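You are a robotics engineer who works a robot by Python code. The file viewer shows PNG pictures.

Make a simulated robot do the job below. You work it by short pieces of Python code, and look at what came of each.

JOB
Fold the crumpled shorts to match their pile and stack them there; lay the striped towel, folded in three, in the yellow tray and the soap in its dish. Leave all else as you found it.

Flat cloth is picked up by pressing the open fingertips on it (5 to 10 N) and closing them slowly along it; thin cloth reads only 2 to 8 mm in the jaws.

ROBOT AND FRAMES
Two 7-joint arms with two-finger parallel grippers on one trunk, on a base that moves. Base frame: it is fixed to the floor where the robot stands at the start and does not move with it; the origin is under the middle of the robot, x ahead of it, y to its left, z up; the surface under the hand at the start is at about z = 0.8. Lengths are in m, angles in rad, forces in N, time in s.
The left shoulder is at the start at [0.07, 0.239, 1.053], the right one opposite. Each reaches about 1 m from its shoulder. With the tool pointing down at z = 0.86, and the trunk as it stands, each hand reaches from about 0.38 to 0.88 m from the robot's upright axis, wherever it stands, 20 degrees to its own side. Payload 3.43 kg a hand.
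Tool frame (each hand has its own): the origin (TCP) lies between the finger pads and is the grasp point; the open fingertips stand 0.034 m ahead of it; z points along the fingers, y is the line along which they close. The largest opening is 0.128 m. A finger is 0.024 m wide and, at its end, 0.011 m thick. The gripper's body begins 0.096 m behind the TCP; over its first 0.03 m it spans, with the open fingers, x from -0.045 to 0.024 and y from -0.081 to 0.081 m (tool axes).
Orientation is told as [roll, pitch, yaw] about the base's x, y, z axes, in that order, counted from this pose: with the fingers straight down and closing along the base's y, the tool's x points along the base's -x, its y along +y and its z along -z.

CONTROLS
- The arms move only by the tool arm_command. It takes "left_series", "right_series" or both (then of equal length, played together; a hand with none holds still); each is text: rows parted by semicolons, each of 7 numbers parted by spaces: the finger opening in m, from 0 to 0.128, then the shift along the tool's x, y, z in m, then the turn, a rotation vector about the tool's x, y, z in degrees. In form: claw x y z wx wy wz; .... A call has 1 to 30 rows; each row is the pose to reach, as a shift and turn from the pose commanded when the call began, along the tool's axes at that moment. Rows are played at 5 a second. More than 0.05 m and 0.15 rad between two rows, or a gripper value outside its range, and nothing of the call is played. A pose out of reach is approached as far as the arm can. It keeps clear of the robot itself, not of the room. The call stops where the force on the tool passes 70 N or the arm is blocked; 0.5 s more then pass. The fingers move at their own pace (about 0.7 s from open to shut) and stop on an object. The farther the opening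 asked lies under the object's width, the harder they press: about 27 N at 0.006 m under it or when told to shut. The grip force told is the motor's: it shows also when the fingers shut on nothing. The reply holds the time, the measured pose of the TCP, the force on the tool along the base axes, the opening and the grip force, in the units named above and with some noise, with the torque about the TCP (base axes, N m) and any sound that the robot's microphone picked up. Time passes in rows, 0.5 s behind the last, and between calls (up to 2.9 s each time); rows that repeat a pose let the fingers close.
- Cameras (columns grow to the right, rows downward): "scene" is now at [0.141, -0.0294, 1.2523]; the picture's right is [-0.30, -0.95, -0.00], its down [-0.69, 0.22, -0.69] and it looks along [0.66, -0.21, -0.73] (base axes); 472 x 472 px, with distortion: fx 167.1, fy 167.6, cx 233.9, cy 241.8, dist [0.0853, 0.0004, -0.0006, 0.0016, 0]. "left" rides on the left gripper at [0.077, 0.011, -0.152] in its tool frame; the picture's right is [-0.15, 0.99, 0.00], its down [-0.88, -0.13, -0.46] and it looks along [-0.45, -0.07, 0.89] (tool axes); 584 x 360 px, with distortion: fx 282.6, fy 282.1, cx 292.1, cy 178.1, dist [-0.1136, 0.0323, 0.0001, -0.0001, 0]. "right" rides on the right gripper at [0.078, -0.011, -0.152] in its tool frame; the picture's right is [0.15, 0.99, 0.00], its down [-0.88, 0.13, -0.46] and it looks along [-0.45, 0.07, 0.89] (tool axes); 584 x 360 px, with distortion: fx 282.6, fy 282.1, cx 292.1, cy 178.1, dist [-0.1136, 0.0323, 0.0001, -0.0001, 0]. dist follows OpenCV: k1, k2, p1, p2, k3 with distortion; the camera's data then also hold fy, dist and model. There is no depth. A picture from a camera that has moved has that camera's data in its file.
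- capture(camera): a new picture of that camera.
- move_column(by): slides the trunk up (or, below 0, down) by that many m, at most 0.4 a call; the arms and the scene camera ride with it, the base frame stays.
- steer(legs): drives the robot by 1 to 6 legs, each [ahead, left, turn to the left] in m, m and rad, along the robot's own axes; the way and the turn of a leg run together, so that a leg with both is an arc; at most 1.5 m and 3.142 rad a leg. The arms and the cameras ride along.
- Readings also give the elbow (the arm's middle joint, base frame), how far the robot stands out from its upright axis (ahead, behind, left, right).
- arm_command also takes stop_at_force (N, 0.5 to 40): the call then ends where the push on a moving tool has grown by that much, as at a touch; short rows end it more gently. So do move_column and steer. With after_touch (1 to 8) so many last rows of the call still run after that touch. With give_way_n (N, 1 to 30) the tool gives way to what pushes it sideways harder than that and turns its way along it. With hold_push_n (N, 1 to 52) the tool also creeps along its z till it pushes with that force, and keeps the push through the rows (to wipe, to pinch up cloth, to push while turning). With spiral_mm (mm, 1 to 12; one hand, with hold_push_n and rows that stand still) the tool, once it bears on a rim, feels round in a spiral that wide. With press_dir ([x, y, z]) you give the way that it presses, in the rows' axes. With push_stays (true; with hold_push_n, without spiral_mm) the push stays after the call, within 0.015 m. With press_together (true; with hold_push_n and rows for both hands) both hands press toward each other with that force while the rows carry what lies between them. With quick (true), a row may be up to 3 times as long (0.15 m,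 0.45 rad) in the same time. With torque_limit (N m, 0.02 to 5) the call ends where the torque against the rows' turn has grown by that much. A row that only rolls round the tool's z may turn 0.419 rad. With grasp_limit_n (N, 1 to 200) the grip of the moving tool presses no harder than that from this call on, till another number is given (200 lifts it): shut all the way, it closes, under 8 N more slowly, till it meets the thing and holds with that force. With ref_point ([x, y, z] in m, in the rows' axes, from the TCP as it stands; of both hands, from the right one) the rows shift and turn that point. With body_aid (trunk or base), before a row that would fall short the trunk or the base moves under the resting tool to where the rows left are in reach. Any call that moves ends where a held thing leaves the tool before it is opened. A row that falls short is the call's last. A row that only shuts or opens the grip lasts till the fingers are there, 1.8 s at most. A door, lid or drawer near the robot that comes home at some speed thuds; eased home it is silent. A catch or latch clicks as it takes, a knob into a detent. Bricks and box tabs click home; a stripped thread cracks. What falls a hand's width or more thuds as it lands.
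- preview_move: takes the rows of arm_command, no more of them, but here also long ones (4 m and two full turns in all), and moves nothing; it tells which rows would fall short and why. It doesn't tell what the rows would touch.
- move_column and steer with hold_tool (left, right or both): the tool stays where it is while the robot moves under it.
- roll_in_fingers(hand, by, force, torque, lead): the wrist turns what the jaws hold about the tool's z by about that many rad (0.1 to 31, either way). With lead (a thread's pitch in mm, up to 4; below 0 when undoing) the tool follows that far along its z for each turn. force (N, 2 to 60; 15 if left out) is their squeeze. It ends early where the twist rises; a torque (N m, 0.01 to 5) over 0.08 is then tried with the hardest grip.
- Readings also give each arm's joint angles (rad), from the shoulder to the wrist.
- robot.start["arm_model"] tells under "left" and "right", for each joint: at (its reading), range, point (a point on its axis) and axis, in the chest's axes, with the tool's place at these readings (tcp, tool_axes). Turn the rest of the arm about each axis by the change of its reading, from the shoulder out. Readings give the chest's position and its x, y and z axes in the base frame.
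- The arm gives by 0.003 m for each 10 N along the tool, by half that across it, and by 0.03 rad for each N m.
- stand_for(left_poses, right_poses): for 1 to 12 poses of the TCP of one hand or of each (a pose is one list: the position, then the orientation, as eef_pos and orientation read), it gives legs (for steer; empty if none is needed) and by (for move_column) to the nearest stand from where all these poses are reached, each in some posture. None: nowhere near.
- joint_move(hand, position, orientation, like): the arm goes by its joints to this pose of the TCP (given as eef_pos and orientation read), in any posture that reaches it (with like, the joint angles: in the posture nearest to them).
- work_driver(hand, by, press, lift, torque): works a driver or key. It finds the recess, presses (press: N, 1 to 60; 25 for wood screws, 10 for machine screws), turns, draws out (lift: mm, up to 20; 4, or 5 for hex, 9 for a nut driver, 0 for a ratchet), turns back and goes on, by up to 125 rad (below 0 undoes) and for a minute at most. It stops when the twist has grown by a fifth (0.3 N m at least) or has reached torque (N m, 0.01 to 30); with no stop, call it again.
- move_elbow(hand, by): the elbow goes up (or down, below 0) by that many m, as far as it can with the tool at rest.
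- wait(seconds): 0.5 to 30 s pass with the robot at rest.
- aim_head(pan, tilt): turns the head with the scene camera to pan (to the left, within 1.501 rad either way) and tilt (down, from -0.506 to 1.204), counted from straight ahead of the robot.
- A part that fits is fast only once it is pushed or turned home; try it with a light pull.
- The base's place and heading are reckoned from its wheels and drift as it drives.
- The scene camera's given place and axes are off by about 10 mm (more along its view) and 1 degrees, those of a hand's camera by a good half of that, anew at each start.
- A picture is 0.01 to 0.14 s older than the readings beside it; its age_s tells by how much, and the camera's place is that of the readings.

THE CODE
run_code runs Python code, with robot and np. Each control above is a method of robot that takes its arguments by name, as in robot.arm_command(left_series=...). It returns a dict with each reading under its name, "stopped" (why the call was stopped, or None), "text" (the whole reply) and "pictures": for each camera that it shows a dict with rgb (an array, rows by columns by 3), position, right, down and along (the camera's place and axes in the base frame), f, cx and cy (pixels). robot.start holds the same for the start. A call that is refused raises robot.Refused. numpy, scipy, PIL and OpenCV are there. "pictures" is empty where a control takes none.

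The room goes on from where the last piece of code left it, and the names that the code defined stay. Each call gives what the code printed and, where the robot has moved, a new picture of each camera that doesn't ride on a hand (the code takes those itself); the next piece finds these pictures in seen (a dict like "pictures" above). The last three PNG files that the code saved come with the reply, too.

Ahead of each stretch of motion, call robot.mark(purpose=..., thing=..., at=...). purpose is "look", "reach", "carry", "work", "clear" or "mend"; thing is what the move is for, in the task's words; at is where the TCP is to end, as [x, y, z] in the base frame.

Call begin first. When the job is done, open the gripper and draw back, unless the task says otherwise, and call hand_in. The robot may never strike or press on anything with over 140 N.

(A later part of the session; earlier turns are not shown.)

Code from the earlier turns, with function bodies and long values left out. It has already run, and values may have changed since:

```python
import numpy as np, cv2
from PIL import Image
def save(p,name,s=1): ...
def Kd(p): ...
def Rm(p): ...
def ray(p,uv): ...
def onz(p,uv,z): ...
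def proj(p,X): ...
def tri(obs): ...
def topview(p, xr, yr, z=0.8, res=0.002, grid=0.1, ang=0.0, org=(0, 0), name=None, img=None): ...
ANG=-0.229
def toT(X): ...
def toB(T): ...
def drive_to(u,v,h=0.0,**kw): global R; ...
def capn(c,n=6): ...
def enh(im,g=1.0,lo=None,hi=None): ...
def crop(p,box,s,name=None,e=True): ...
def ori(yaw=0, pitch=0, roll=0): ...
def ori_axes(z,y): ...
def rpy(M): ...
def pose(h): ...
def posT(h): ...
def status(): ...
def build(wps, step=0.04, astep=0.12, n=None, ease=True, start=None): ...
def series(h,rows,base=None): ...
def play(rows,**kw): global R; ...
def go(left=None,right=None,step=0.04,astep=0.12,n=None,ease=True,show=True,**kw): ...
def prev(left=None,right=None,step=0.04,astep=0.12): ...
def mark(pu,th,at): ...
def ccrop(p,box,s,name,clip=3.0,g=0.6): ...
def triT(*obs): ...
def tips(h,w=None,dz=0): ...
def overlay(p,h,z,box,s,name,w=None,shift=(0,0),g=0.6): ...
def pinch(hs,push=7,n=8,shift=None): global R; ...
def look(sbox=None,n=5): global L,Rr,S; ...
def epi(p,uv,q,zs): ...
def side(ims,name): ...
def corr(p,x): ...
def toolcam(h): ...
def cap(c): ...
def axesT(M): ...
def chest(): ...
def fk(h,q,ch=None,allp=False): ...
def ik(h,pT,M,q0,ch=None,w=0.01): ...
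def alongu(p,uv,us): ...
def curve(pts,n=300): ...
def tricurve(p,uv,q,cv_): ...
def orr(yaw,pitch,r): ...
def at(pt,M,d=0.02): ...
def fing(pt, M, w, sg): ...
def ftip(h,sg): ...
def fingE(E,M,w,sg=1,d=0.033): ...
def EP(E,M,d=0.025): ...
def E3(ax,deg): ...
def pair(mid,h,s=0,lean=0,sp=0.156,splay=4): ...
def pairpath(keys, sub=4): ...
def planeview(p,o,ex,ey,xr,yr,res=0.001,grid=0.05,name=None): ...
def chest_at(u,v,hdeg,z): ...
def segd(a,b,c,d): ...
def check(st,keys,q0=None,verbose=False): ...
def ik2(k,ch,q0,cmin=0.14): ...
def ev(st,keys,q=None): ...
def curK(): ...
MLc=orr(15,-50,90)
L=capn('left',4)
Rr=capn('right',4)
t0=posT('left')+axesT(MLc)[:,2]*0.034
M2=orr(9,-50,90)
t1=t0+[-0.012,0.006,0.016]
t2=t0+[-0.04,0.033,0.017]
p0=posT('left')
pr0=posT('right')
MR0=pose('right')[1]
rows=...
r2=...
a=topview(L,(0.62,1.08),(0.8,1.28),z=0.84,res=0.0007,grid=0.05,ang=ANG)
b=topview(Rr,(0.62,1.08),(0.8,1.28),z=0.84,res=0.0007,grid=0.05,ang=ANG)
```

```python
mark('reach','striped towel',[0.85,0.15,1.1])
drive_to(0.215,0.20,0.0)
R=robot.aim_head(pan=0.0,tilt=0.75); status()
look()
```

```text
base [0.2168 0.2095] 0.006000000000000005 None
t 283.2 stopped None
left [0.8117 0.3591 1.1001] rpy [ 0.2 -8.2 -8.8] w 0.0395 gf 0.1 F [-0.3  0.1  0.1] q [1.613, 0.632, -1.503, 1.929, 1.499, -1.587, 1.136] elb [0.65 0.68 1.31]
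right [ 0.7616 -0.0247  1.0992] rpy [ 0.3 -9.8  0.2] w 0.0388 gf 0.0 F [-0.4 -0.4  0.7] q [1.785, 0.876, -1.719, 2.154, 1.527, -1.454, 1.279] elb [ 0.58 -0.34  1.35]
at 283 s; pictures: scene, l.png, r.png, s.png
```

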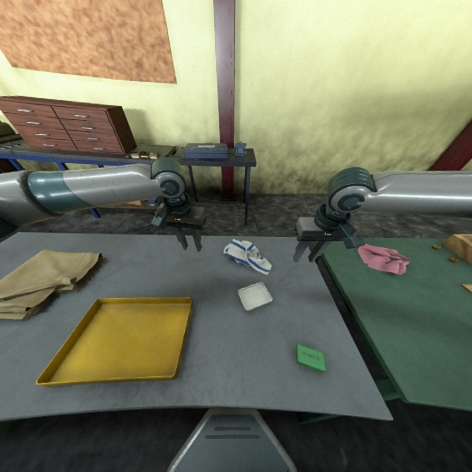

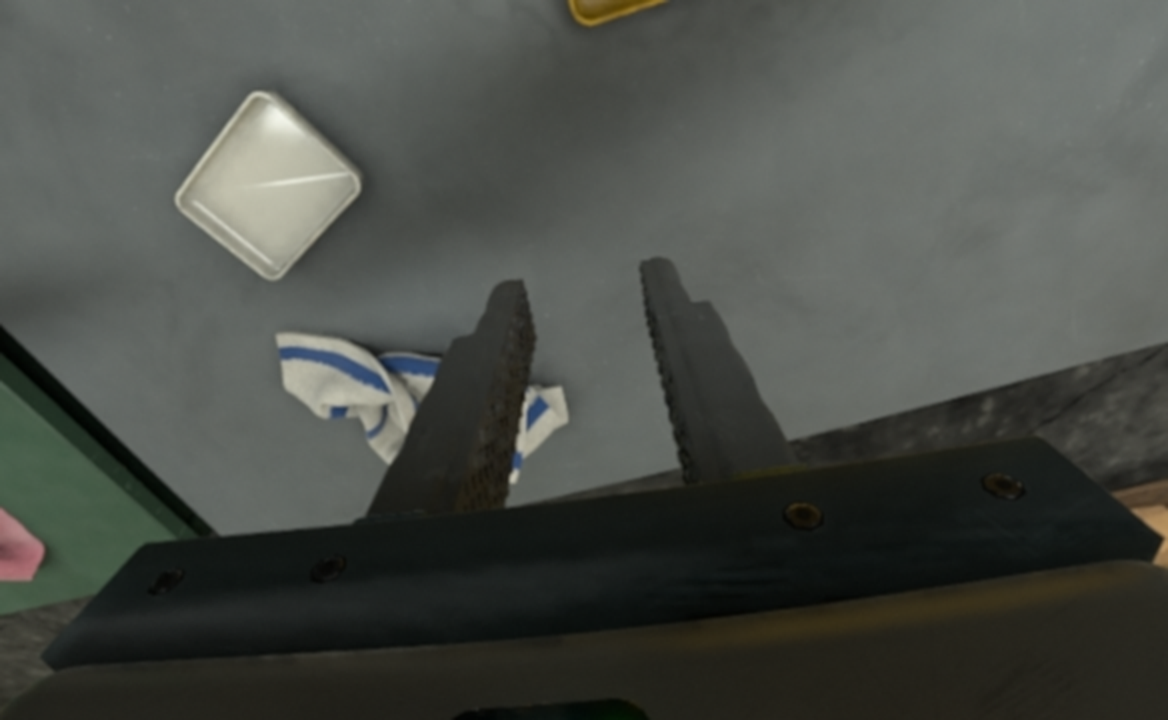

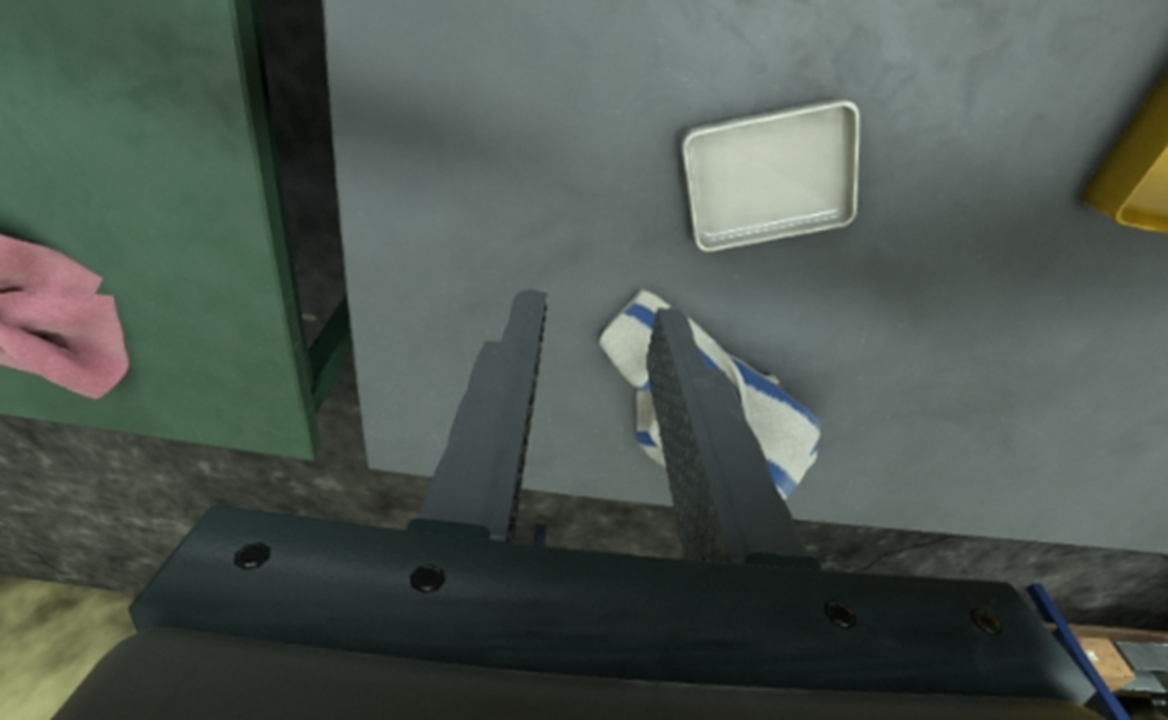

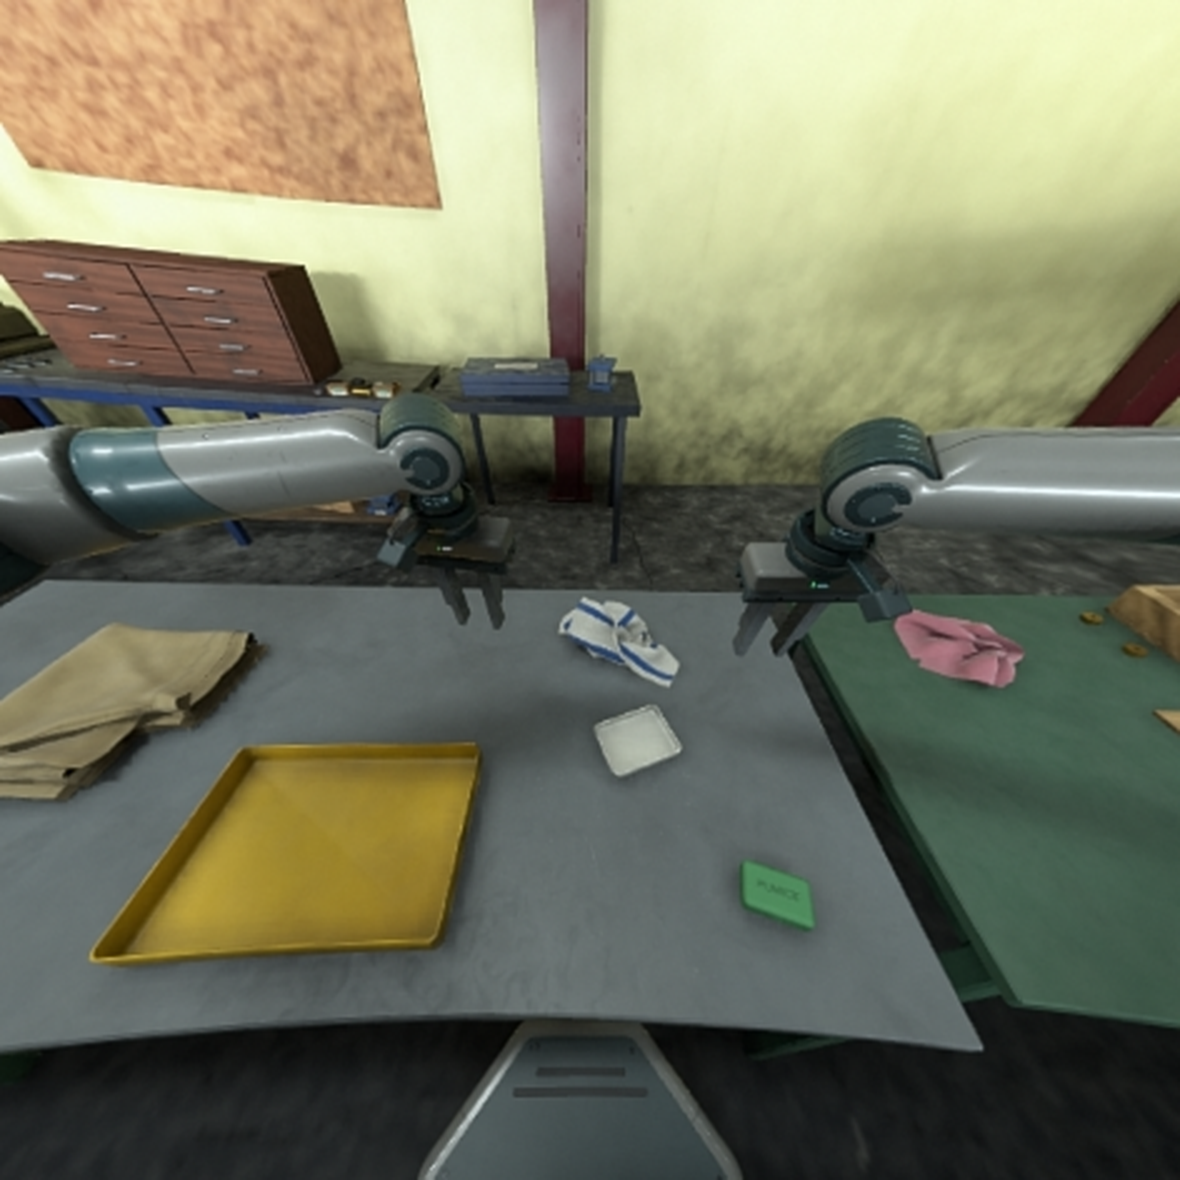

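```python
S=capn('scene',12); L=capn('left',8); Rr=capn('right',8)
S0,L0,Rr0=S,L,Rr
ccrop(S,(212,228,284,286),15,'s.png',clip=1.0,g=1.0); ccrop(L,(125,150,305,260),6.5,'l.png',clip=1.0,g=1.0); ccrop(Rr,(285,130,425,260),8,'r.png',clip=1.0,g=1.0)
```

```text
at 283 s; pictures: s.png, l.png, r.png
```

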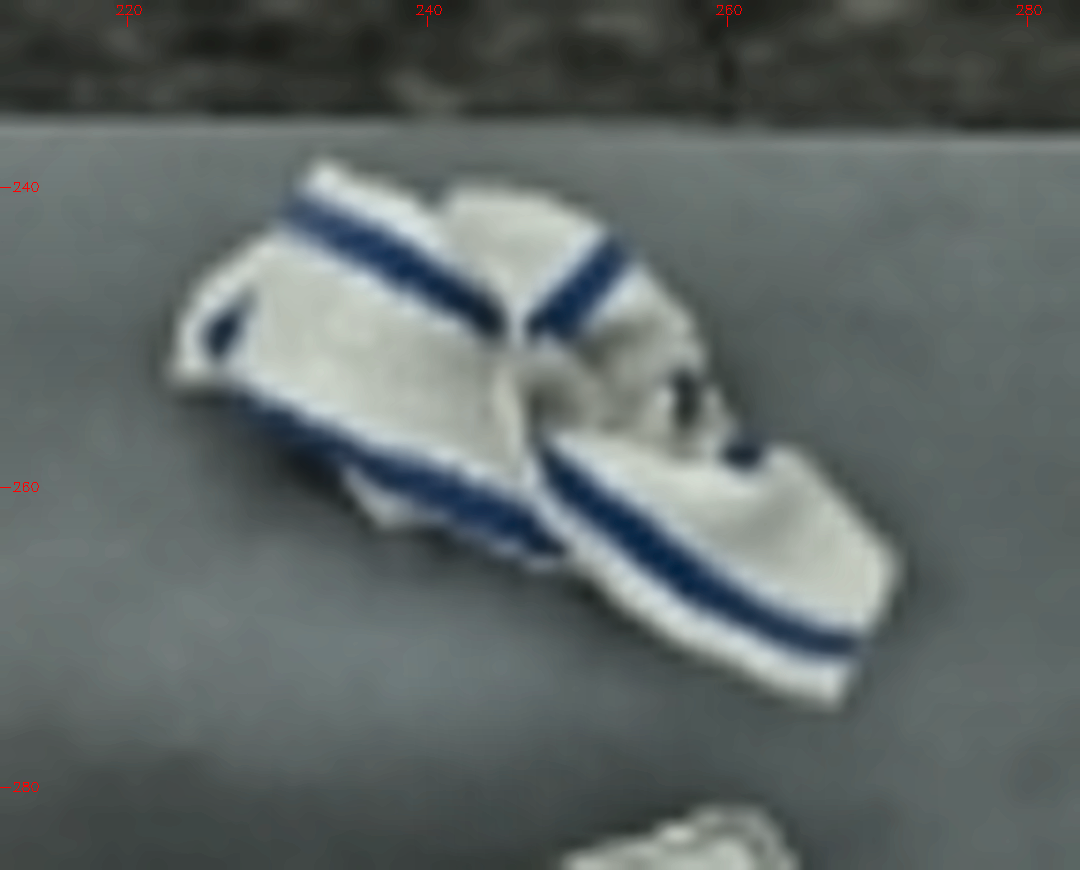

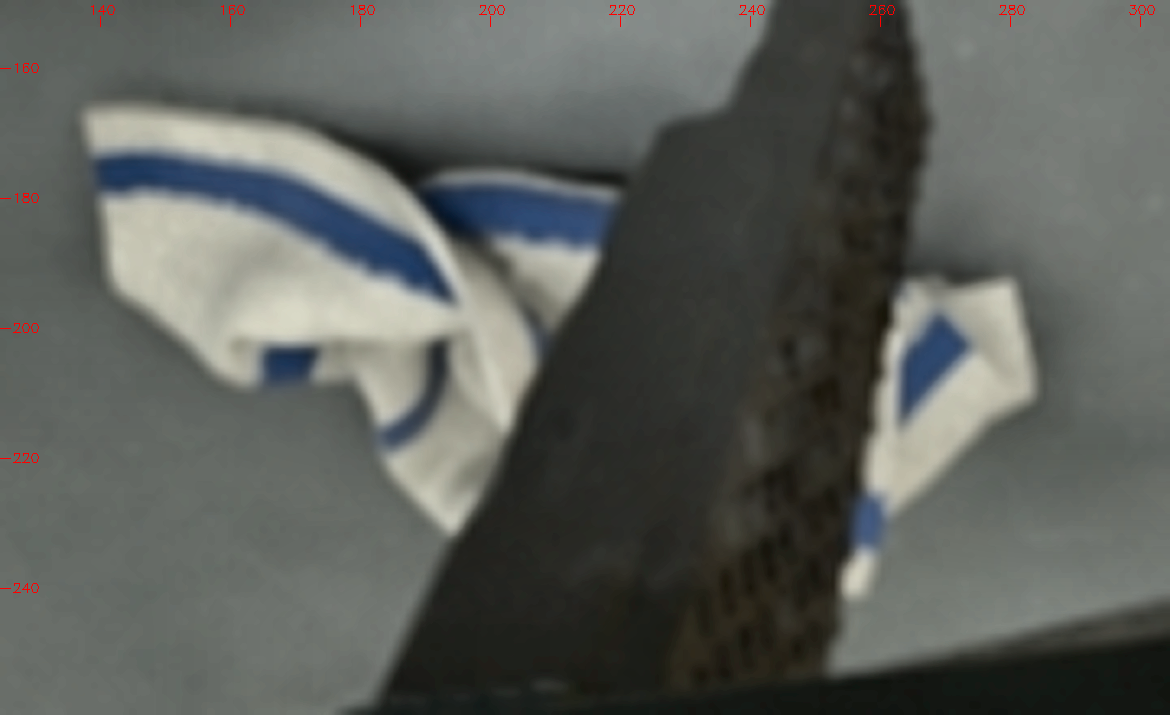

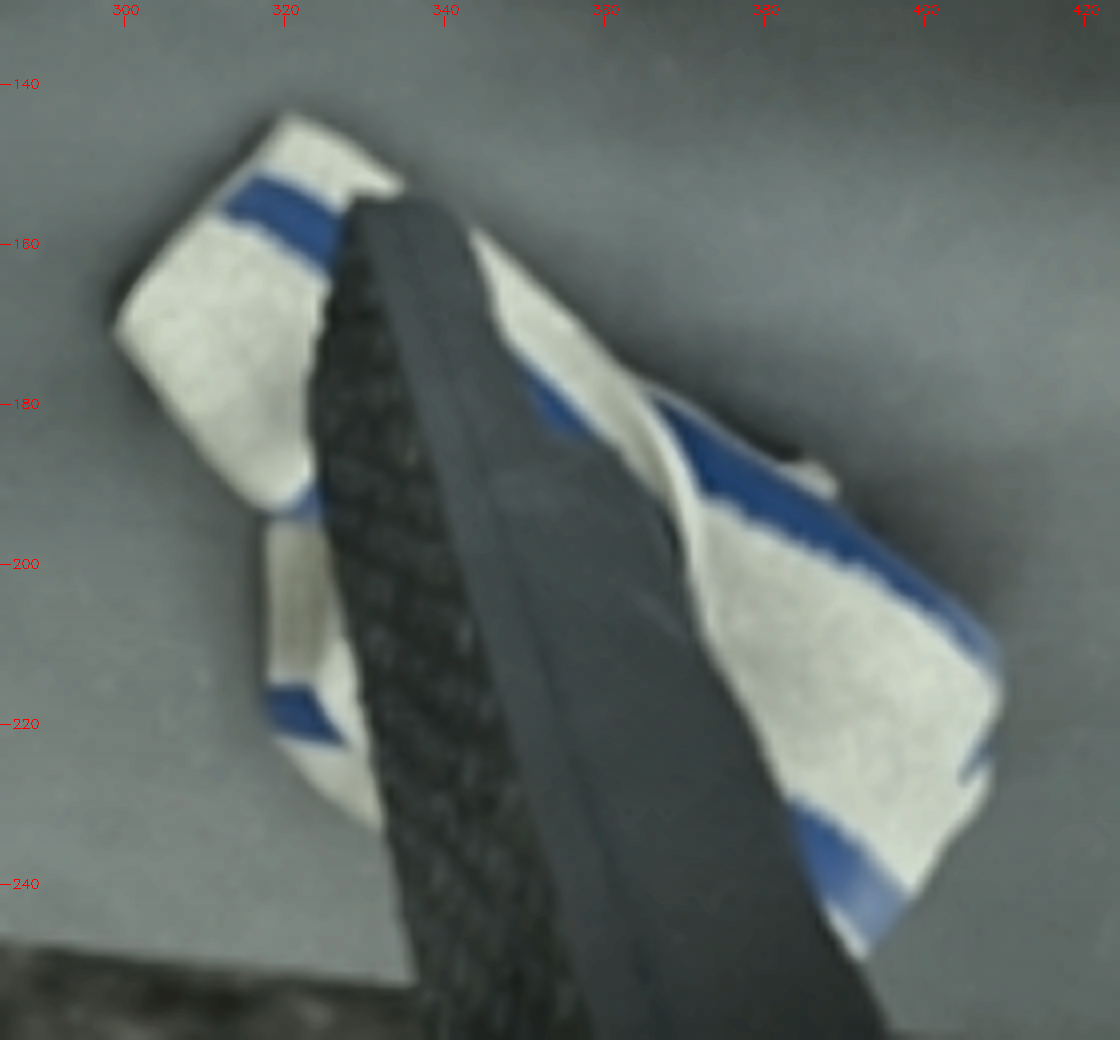

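```python
WL=[((0.90,0.28,1.05),ori(-15,-24),0.05)]; WR=[((0.885,0.03,1.04),ori(15,-22),0.05)]
mark('reach','striped towel',[0.89,0.06,0.84])
go(left=WL,right=WR)
L=capn('left',8); Rr=capn('right',8); save(L,'l.png',2); save(Rr,'r.png',2)
```

```text
t 284.8 stopped None
left [0.9001 0.2795 1.0501] rpy [  0.3 -24.1 -15.1] w 0.0504 gf 0.1 F [-0.9 -0.1  1.5] q [1.51, 0.478, -1.545, 1.787, 1.143, -1.374, 1.075] elb [0.68 0.62 1.27]
right [0.885  0.03   1.0406] rpy [ -0.2 -21.9  15.1] w 0.049 gf 0.0 F [-1.  -0.7  0.6] q [1.642, 0.719, -1.749, 1.89, 1.255, -1.206, 0.99] elb [ 0.63 -0.29  1.31]
  >> left joints allow a turn about the tool's z of: [4.189, -2.443]
  >> right joints allow a turn about the tool's z of: [2.094, -4.014]
at 285 s; pictures: scene, l.png, r.png
```

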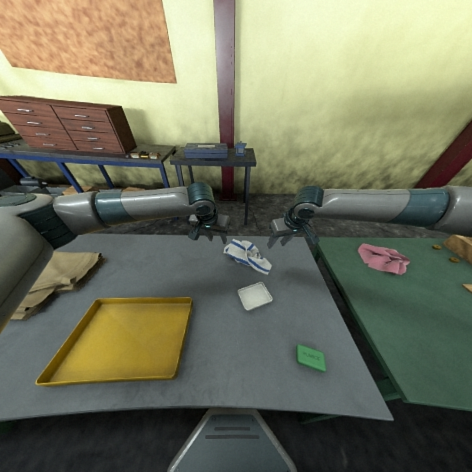

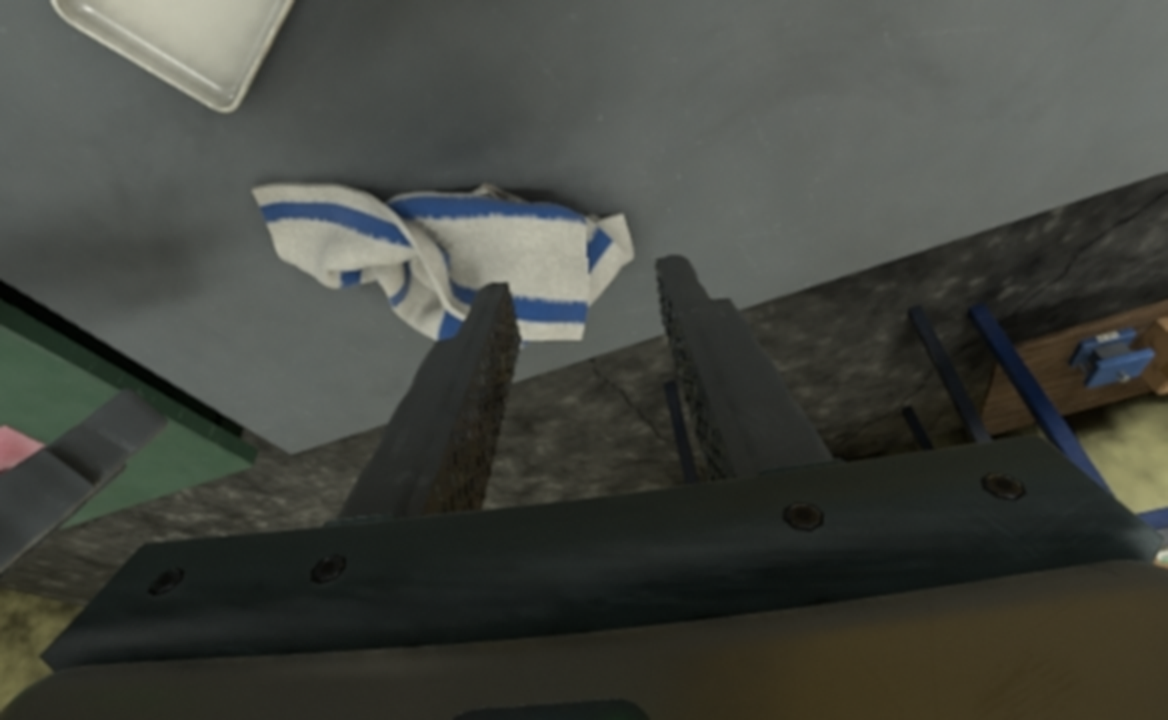

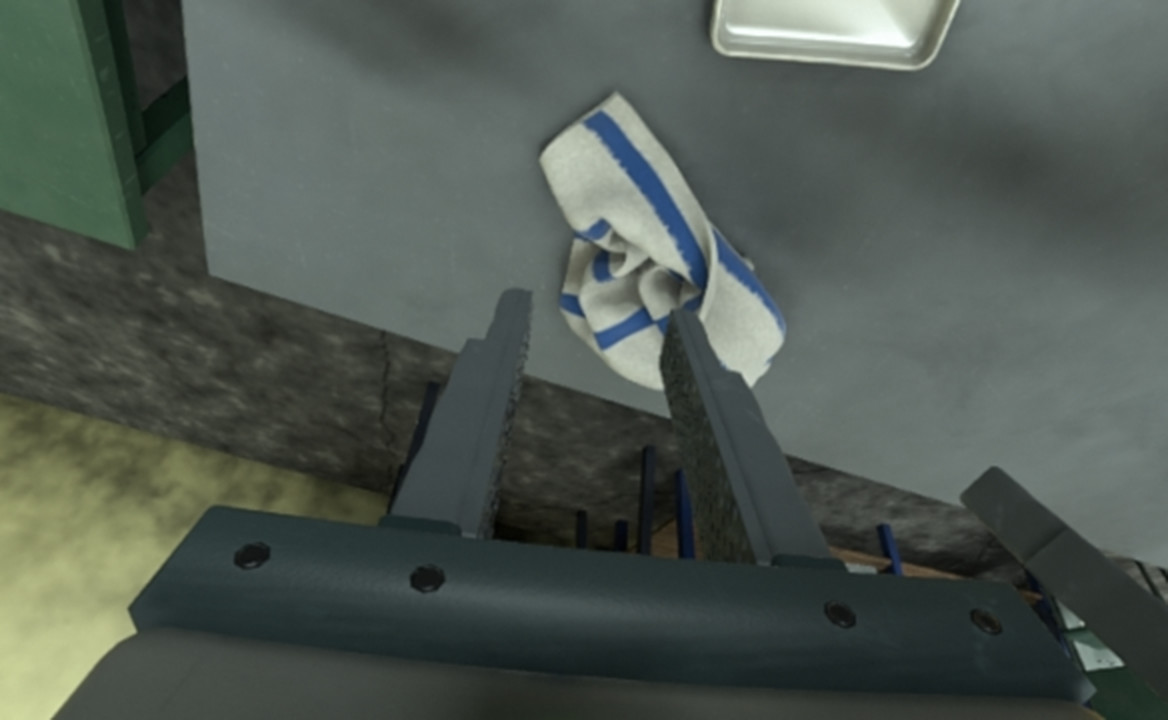

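```python
L1,R1=L,Rr
ccrop(L,(115,80,330,185),5.5,'l.png',clip=1.0,g=1.0); ccrop(Rr,(255,35,405,205),6.5,'r.png',clip=1.0,g=1.0)
a=topview(L,(0.82,1.18),(-0.03,0.35),z=0.825,res=0.0006,grid=0.05,ang=ANG);b=topview(Rr,(0.82,1.18),(-0.03,0.35),z=0.825,res=0.0006,grid=0.05,ang=ANG)
Image.fromarray(np.hstack([a,b])).save('t1.png')
print('C1',triT((L,(251/2,189/2)),(Rr,(617/2,92/2))))
print('C2',triT((L,(583/2,339/2)),(Rr0,(392.5,249.5))),triT((L,(583/2,339/2)),(L0,(256,242))),triT((L,(583/2,339/2)),(S0,(233,238))))
```

```text
C1 (array([0.8995, 0.0362, 0.8074]), array([0.0043, 0.0043]))
C2 (array([1.0774, 0.213 , 0.8774]), array([0.0081, 0.0081])) (array([1.0637, 0.2194, 0.9021]), array([0.0012, 0.0012])) (array([1.0566, 0.2198, 0.8928]), array([0.0106, 0.0106]))
at 285 s; pictures: l.png, r.png, t1.png
```

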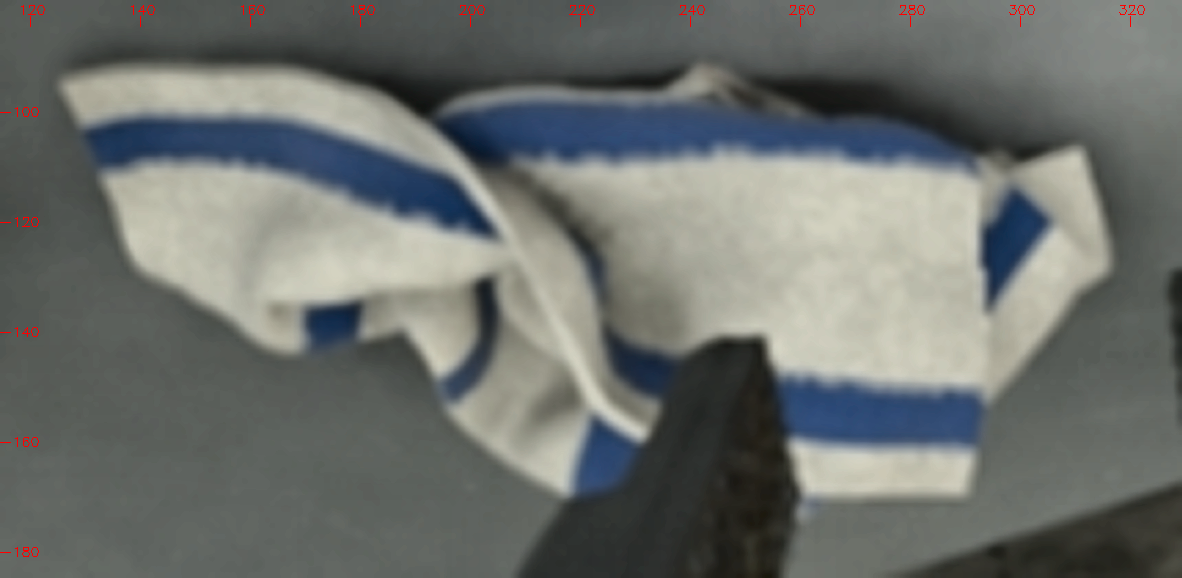

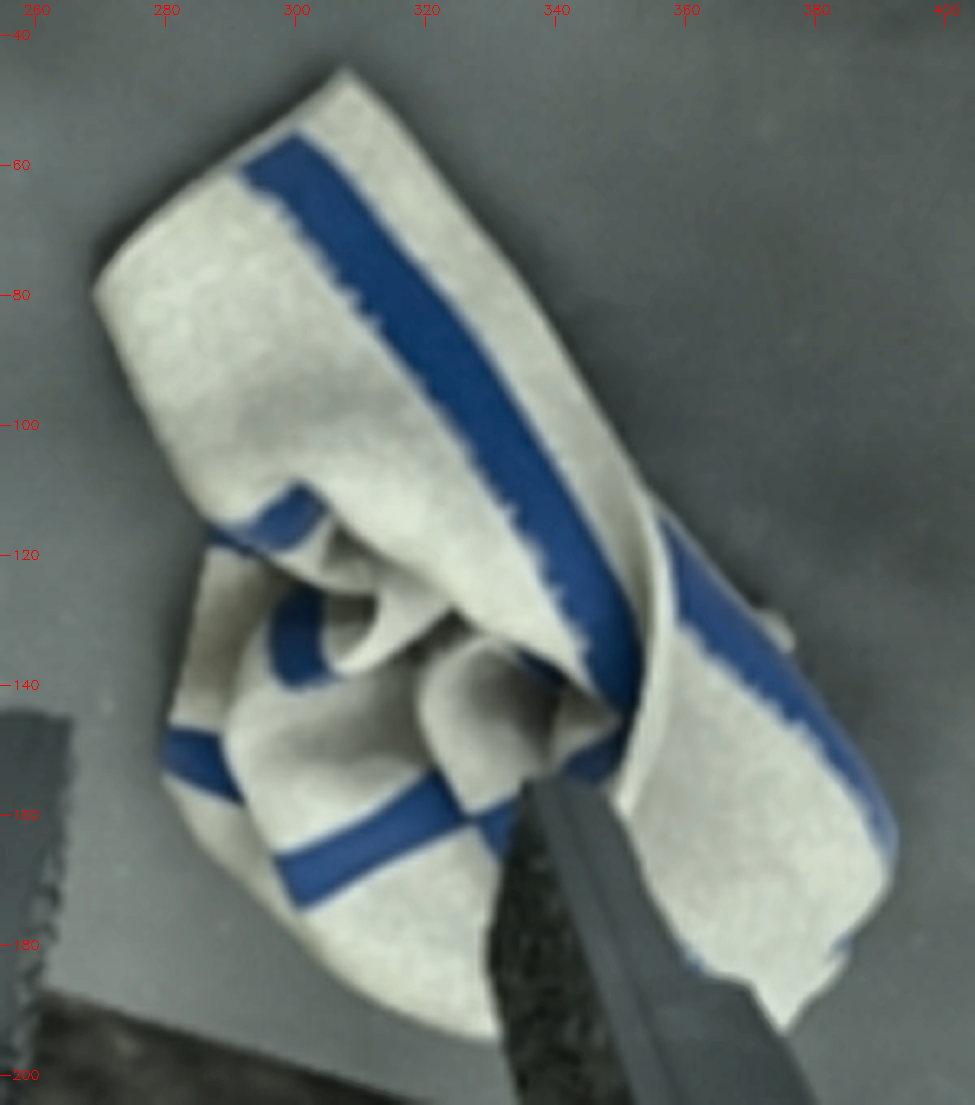

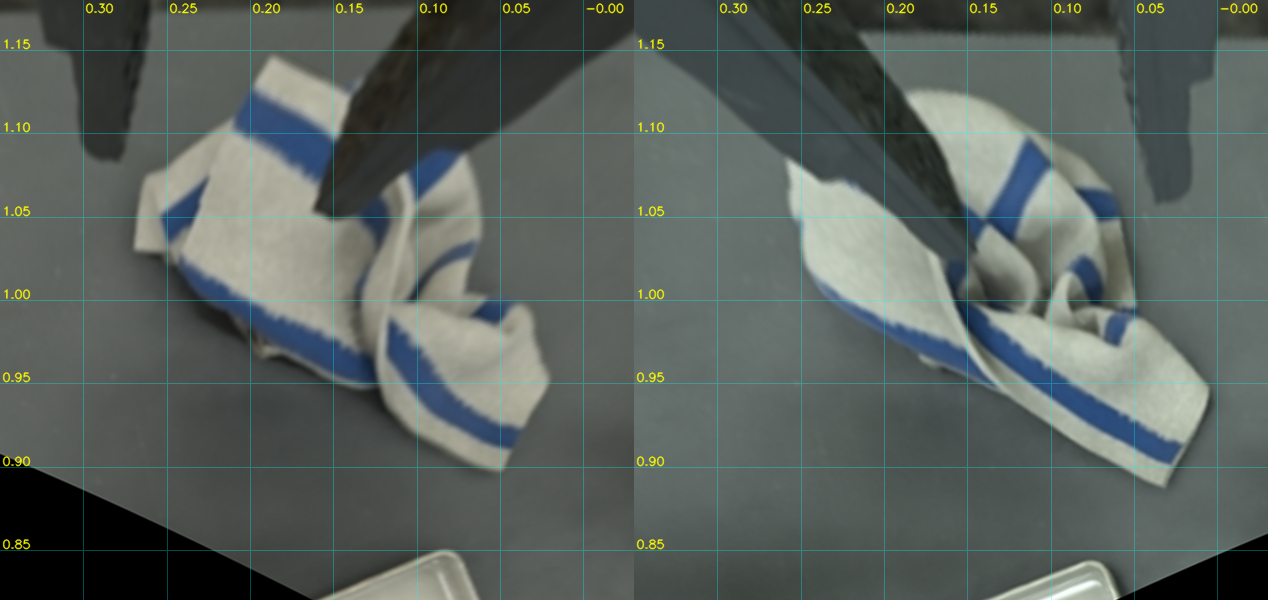

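```python
S=capn('scene',10)
def T2(n,*o):
    X,r=triT(*o); print(n,X.round(4),r.round(4)); return X
T2('C1',(L1,(125.5,94.5)),(R1,(308,45)),(L0,(137.7,166.5)),(Rr0,(320.5,143.5)))
T2('C1 L',(L1,(125.5,94.5)),(L0,(137.7,166.5)))
T2('C1 R',(R1,(308,45)),(Rr0,(320.5,143.5)))
T2('C1 stripe out',(L1,(129.5,103)),(R1,(300,55)),(L0,(139,173.5)),(Rr0,(317,151)))
T2('C1 stripe in',(L1,(133,111)),(R1,(291,61)),(L0,(140,179.5)),(Rr0,(311.5,156)))
T2('C1 side bend',(L1,(139,128)),(R1,(269,79.5)),(L0,(142,194)),(Rr0,(298.5,171)))
T2('C2',(L1,(290.5,169.5)),(L0,(256,242)),(Rr0,(392.5,249.5)),(R1,(375,193)))
T2('C2 R',(Rr0,(392.5,249.5)),(R1,(375,193)))
T2('C2 LR',(L1,(290.5,169.5)),(R1,(375,193)))
T2('C2 stripe in',(L1,(293,150.5)),(L0,(260.5,225.5)),(Rr0,(398.5,241.5)))
T2('C2 stripe2',(L1,(292.5,111)),(Rr0,(409.5,215)),(R1,(392,168)))
for n,a,b in (('dish',(L1,(115,56)),(R1,(464,34))),): T2(n,a,b)
ccrop(S,(212,228,284,286),15,'s.png',clip=1.0,g=1.0)
```

```text
C1 [0.9004 0.0341 0.8021] [0.0054 0.0045 0.0053 0.0065]
C1 L [0.8993 0.0458 0.8192] [0.001 0.001]
C1 R [0.9032 0.0372 0.7839] [0.0015 0.0015]
C1 stripe out [0.9139 0.03   0.8055] [0.0043 0.0034 0.0047 0.0058]
C1 stripe in [0.9271 0.0226 0.8041] [0.0049 0.0038 0.0047 0.0062]
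C1 side bend [0.9603 0.0047 0.8049] [0.0017 0.002  0.0033 0.004 ]
C2 [1.0607 0.2146 0.8851] [0.0132 0.0154 0.0091 0.0268]
C2 R [0.9253 0.1228 0.9924] [0.0061 0.0061]
C2 LR [1.0486 0.2177 0.8878] [0.0193 0.0193]
C2 stripe in [1.0633 0.2245 0.8624] [0.0025 0.0021 0.0046]
C2 stripe2 [1.0187 0.2435 0.8258] [0.0059 0.0032 0.0034]
dish [0.8119 0.1395 0.9042] [0.0214 0.0214]
at 285 s; pictures: s.png
```

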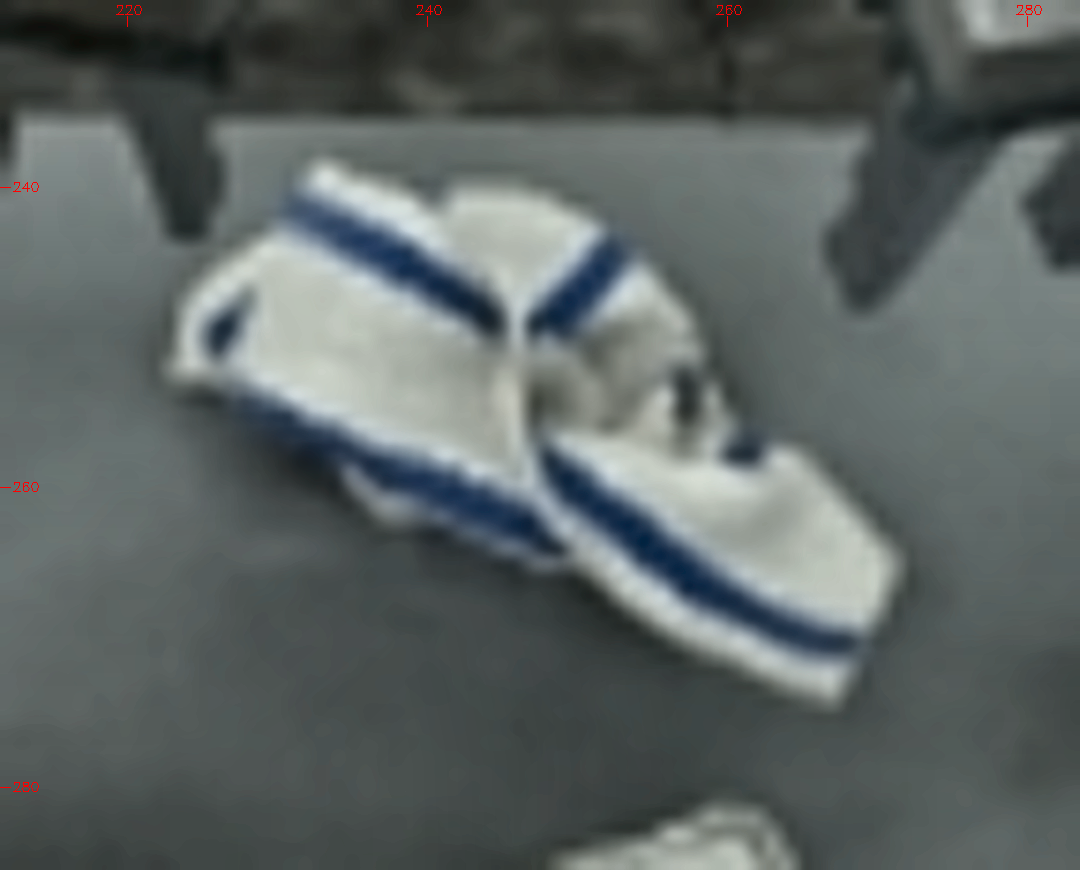

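```python
def line3(p,a,b,q,c,d):
    n1=np.cross(*ray(p,np.array([a,b],float))); n2=np.cross(*ray(q,np.array([c,d],float))); e=np.cross(n1,n2); e/=np.linalg.norm(e)
    return toT(e), np.degrees(np.arcsin(np.linalg.norm(np.cross(n1/np.linalg.norm(n1),n2/np.linalg.norm(n2)))))
print(line3(L1,(293,150.5),(256,148),Rr0,(398.5,241.5),(383,230)))
print(line3(S,(231,243),(244,250),Rr0,(398.5,241.5),(383,230)))
print(line3(L1,(292.5,111),(240,108),Rr0,(409.5,215),(385,200)))
qn={h:np.array(R[h+'_joint angles']) for h in ('left','right')}
for st in [(0.217,0.21,0,1.293),(0.217,0.21,-15,1.293),(0.217,0.21,-22,1.293),(0.217,0.16,-22,1.293),(0.217,0.16,-28,1.293),(0.217,0.16,-22,1.2)]:
    ch=chest_at(*st); s=''
    for h,p,M in (('left',(1.06,0.205,0.895),ori(-113,0,0)),('left',(1.06,0.205,0.895),ori(-113,0,10)),('left',(1.06,0.205,0.895),ori(-113,-15,0)),('right',(0.918,0.045,0.84),ori(64,0))):
        q,e1,e2=ik(h,p,M,qn[h],ch); s+=' | %.3f %.3f q4=%.2f q7=%.2f'%(e1,e2,q[3],q[6])
    print(st,s)
print(axesT(ori(-113,0,10))[:,2],axesT(ori(-113,-15,0))[:,2])
```

```text
(array([ 0.5597,  0.8281, -0.0321]), np.float64(17.78195202898645))
(array([0.4288, 0.874 , 0.2285]), np.float64(12.294930933826492))
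(array([0.3194, 0.9167, 0.2402]), np.float64(11.921004855275333))
(0.217, 0.21, 0, 1.293)  | 0.026 0.146 q4=0.17 q7=-1.57 | 0.009 0.050 q4=0.17 q7=-1.57 | 0.030 0.169 q4=0.17 q7=-1.69 | 0.000 0.000 q4=1.19 q7=-0.29
(0.217, 0.21, -15, 1.293)  | 0.000 0.000 q4=0.37 q7=-1.47 | 0.000 0.000 q4=0.85 q7=-1.18 | 0.003 0.017 q4=0.18 q7=-1.71 | 0.000 0.000 q4=0.76 q7=-0.55
(0.217, 0.21, -22, 1.293)  | 0.000 0.000 q4=0.75 q7=-1.26 | 0.000 0.000 q4=1.04 q7=-1.07 | 0.000 0.000 q4=0.64 q7=-1.46 | 0.000 0.000 q4=0.38 q7=-0.78
(0.217, 0.16, -22, 1.293)  | 0.000 0.000 q4=0.86 q7=-1.27 | 0.000 0.000 q4=1.11 q7=-1.10 | 0.000 0.000 q4=0.72 q7=-1.48 | 0.003 0.016 q4=0.36 q7=-0.73
(0.217, 0.16, -28, 1.293)  | 0.000 0.000 q4=1.01 q7=-1.19 | 0.000 0.000 q4=1.23 q7=-1.04 | 0.000 0.000 q4=0.90 q7=-1.40 | 0.018 0.100 q4=0.54 q7=-0.65
(0.217, 0.16, -22, 1.2)  | 0.000 0.000 q4=0.97 q7=-1.22 | 0.000 0.000 q4=1.20 q7=-1.07 | 0.000 0.000 q4=0.86 q7=-1.38 | 0.000 0.000 q4=0.61 q7=-0.59
[ 0.1598 -0.0678 -0.9848] [-0.1011 -0.2382 -0.9659]
at 285 s; pictures: none, as the robot has not moved
```

```python
mark('reach','striped towel',[0.918,0.045,0.84])
drive_to(0.217,0.21,np.radians(-18),hold_tool='both')
ML=ori(-115,0,5); MR=ori(64,0)
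gR=np.array([0.918,0.045,0.84]); gL=np.array([1.06,0.205,0.905])
WL=[(gL+[-0.01,0.01,0.075],ML,0.05)]; WR=[(gR+[0,0,0.05],MR,0.034)]
prev(left=WL,right=WR)
go(left=WL,right=WR,astep=0.14)
L=capn('left',8); Rr=capn('right',8); save(L,'l.png',2); save(Rr,'r.png',2)
```

```text
base [0.2186 0.2103] -0.31900000000000006 None
rows 16 every row is in reach
t 292.2 stopped None
left [1.0492 0.214  0.9806] rpy [   4.9    0.  -114.9] w 0.0504 gf 0.0 F [-0.2  0.1  0. ] q [1.506, 0.499, -1.653, 1.058, 1.534, -1.363, -1.119] elb [0.79 0.46 1.26]
right [0.9178 0.0441 0.8904] rpy [-0.  -0.1 64.1] w 0.0339 gf 0.0 F [ 0.3 -0.1  0.6] q [1.405, -0.063, -1.772, 0.848, 1.567, -1.314, -0.508] elb [ 0.63 -0.12  1.22]
  >> left joints allow a turn about the tool's z of: [1.745, -4.014]
  >> right joints allow a turn about the tool's z of: [3.491, -2.443]
at 292 s; pictures: scene, l.png, r.png
```

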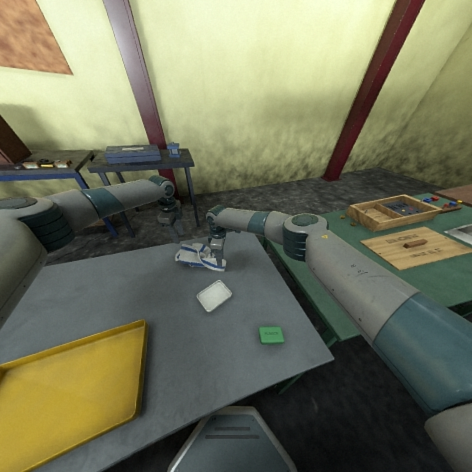

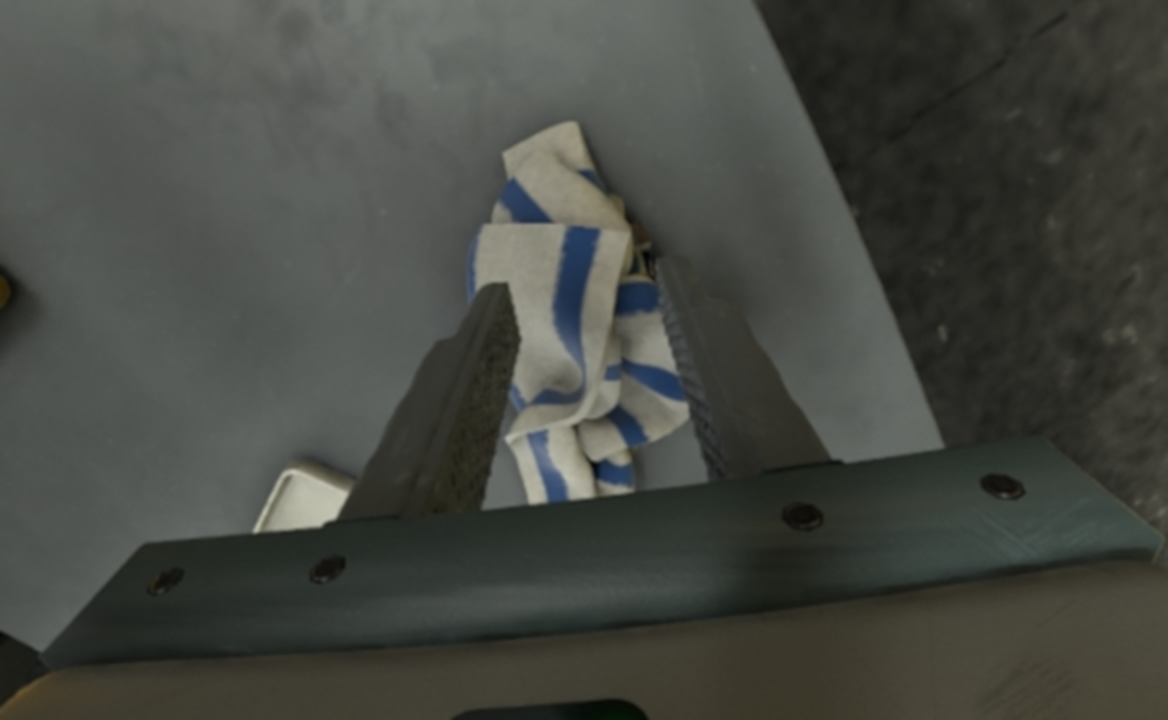

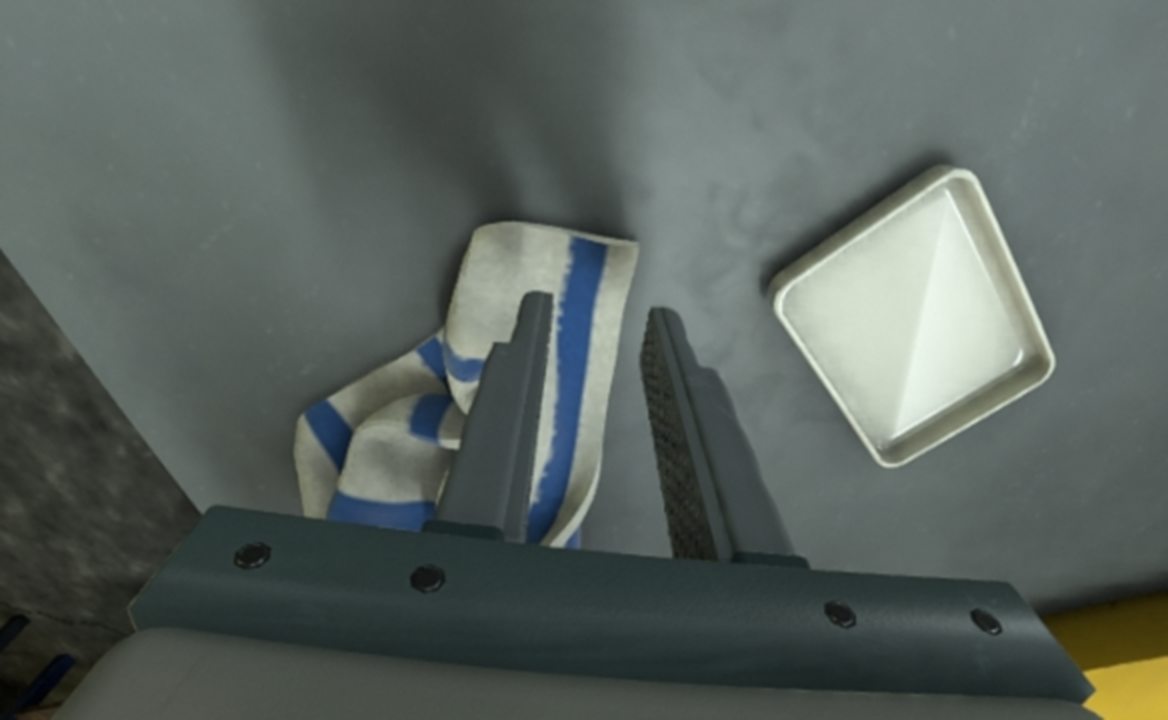

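```python
L2,R2=L,Rr
c2=T2('C2',(L2,(315.5,116)),(L1,(290.5,169.5)))
T2('C2',(L2,(315.5,116)),(L1,(290.5,169.5)),(L0,(256,242)),(Rr0,(392.5,249.5)))
T2('C2 st out',(L2,(300,115)),(L1,(292,161)))
T2('C2 st in',(L2,(284,112.5)),(L1,(293,150.5)))
T2('C2 st2',(L2,(240,113)),(L1,(292.5,111)))
c1=T2('C1',(R2,(319,120.5)),(R1,(308,45)))
T2('C1',(R2,(319,120.5)),(L1,(125.5,94.5)))
T2('C1 st out',(R2,(303.5,122.5)),(R1,(300,55)));T2('C1 st out',(R2,(303.5,122.5)),(L1,(129.5,103)))
T2('C1 st in',(R2,(286,118)),(R1,(291,61)));T2('C1 st in',(R2,(286,118)),(L1,(133,111)))
T2('C1 bend',(R2,(238,114)),(L1,(139,128)))
overlay(R2,'right',0.812,(220,90,380,210),7,'r.png',g=1.0)
ccrop(L2,(220,50,370,230),6,'l.png',g=1.0,clip=1.0)
```

```text
C2 [1.0782 0.21   0.8876] [0.003 0.003]
C2 [1.0774 0.2099 0.882 ] [0.0046 0.0048 0.006  0.0117]
C2 st out [1.0672 0.2172 0.8825] [0.0031 0.0031]
C2 st in [1.0559 0.2247 0.8739] [0.0026 0.0026]
C2 st2 [1.0156 0.2428 0.8398] [0.003 0.003]
C1 [0.8956 0.0348 0.802 ] [0.001 0.001]
C1 [0.8996 0.0337 0.8074] [0.0045 0.0045]
C1 st out [0.9087 0.0301 0.8091] [0.0008 0.0008]
C1 st out [0.9123 0.0303 0.8104] [0.0041 0.0041]
C1 st in [0.9221 0.0229 0.8057] [0.0011 0.0011]
C1 st in [0.9257 0.0225 0.8087] [0.0045 0.0045]
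C1 bend [0.9595 0.0053 0.8078] [0.0004 0.0004]
at 292 s; pictures: r.png, l.png
```

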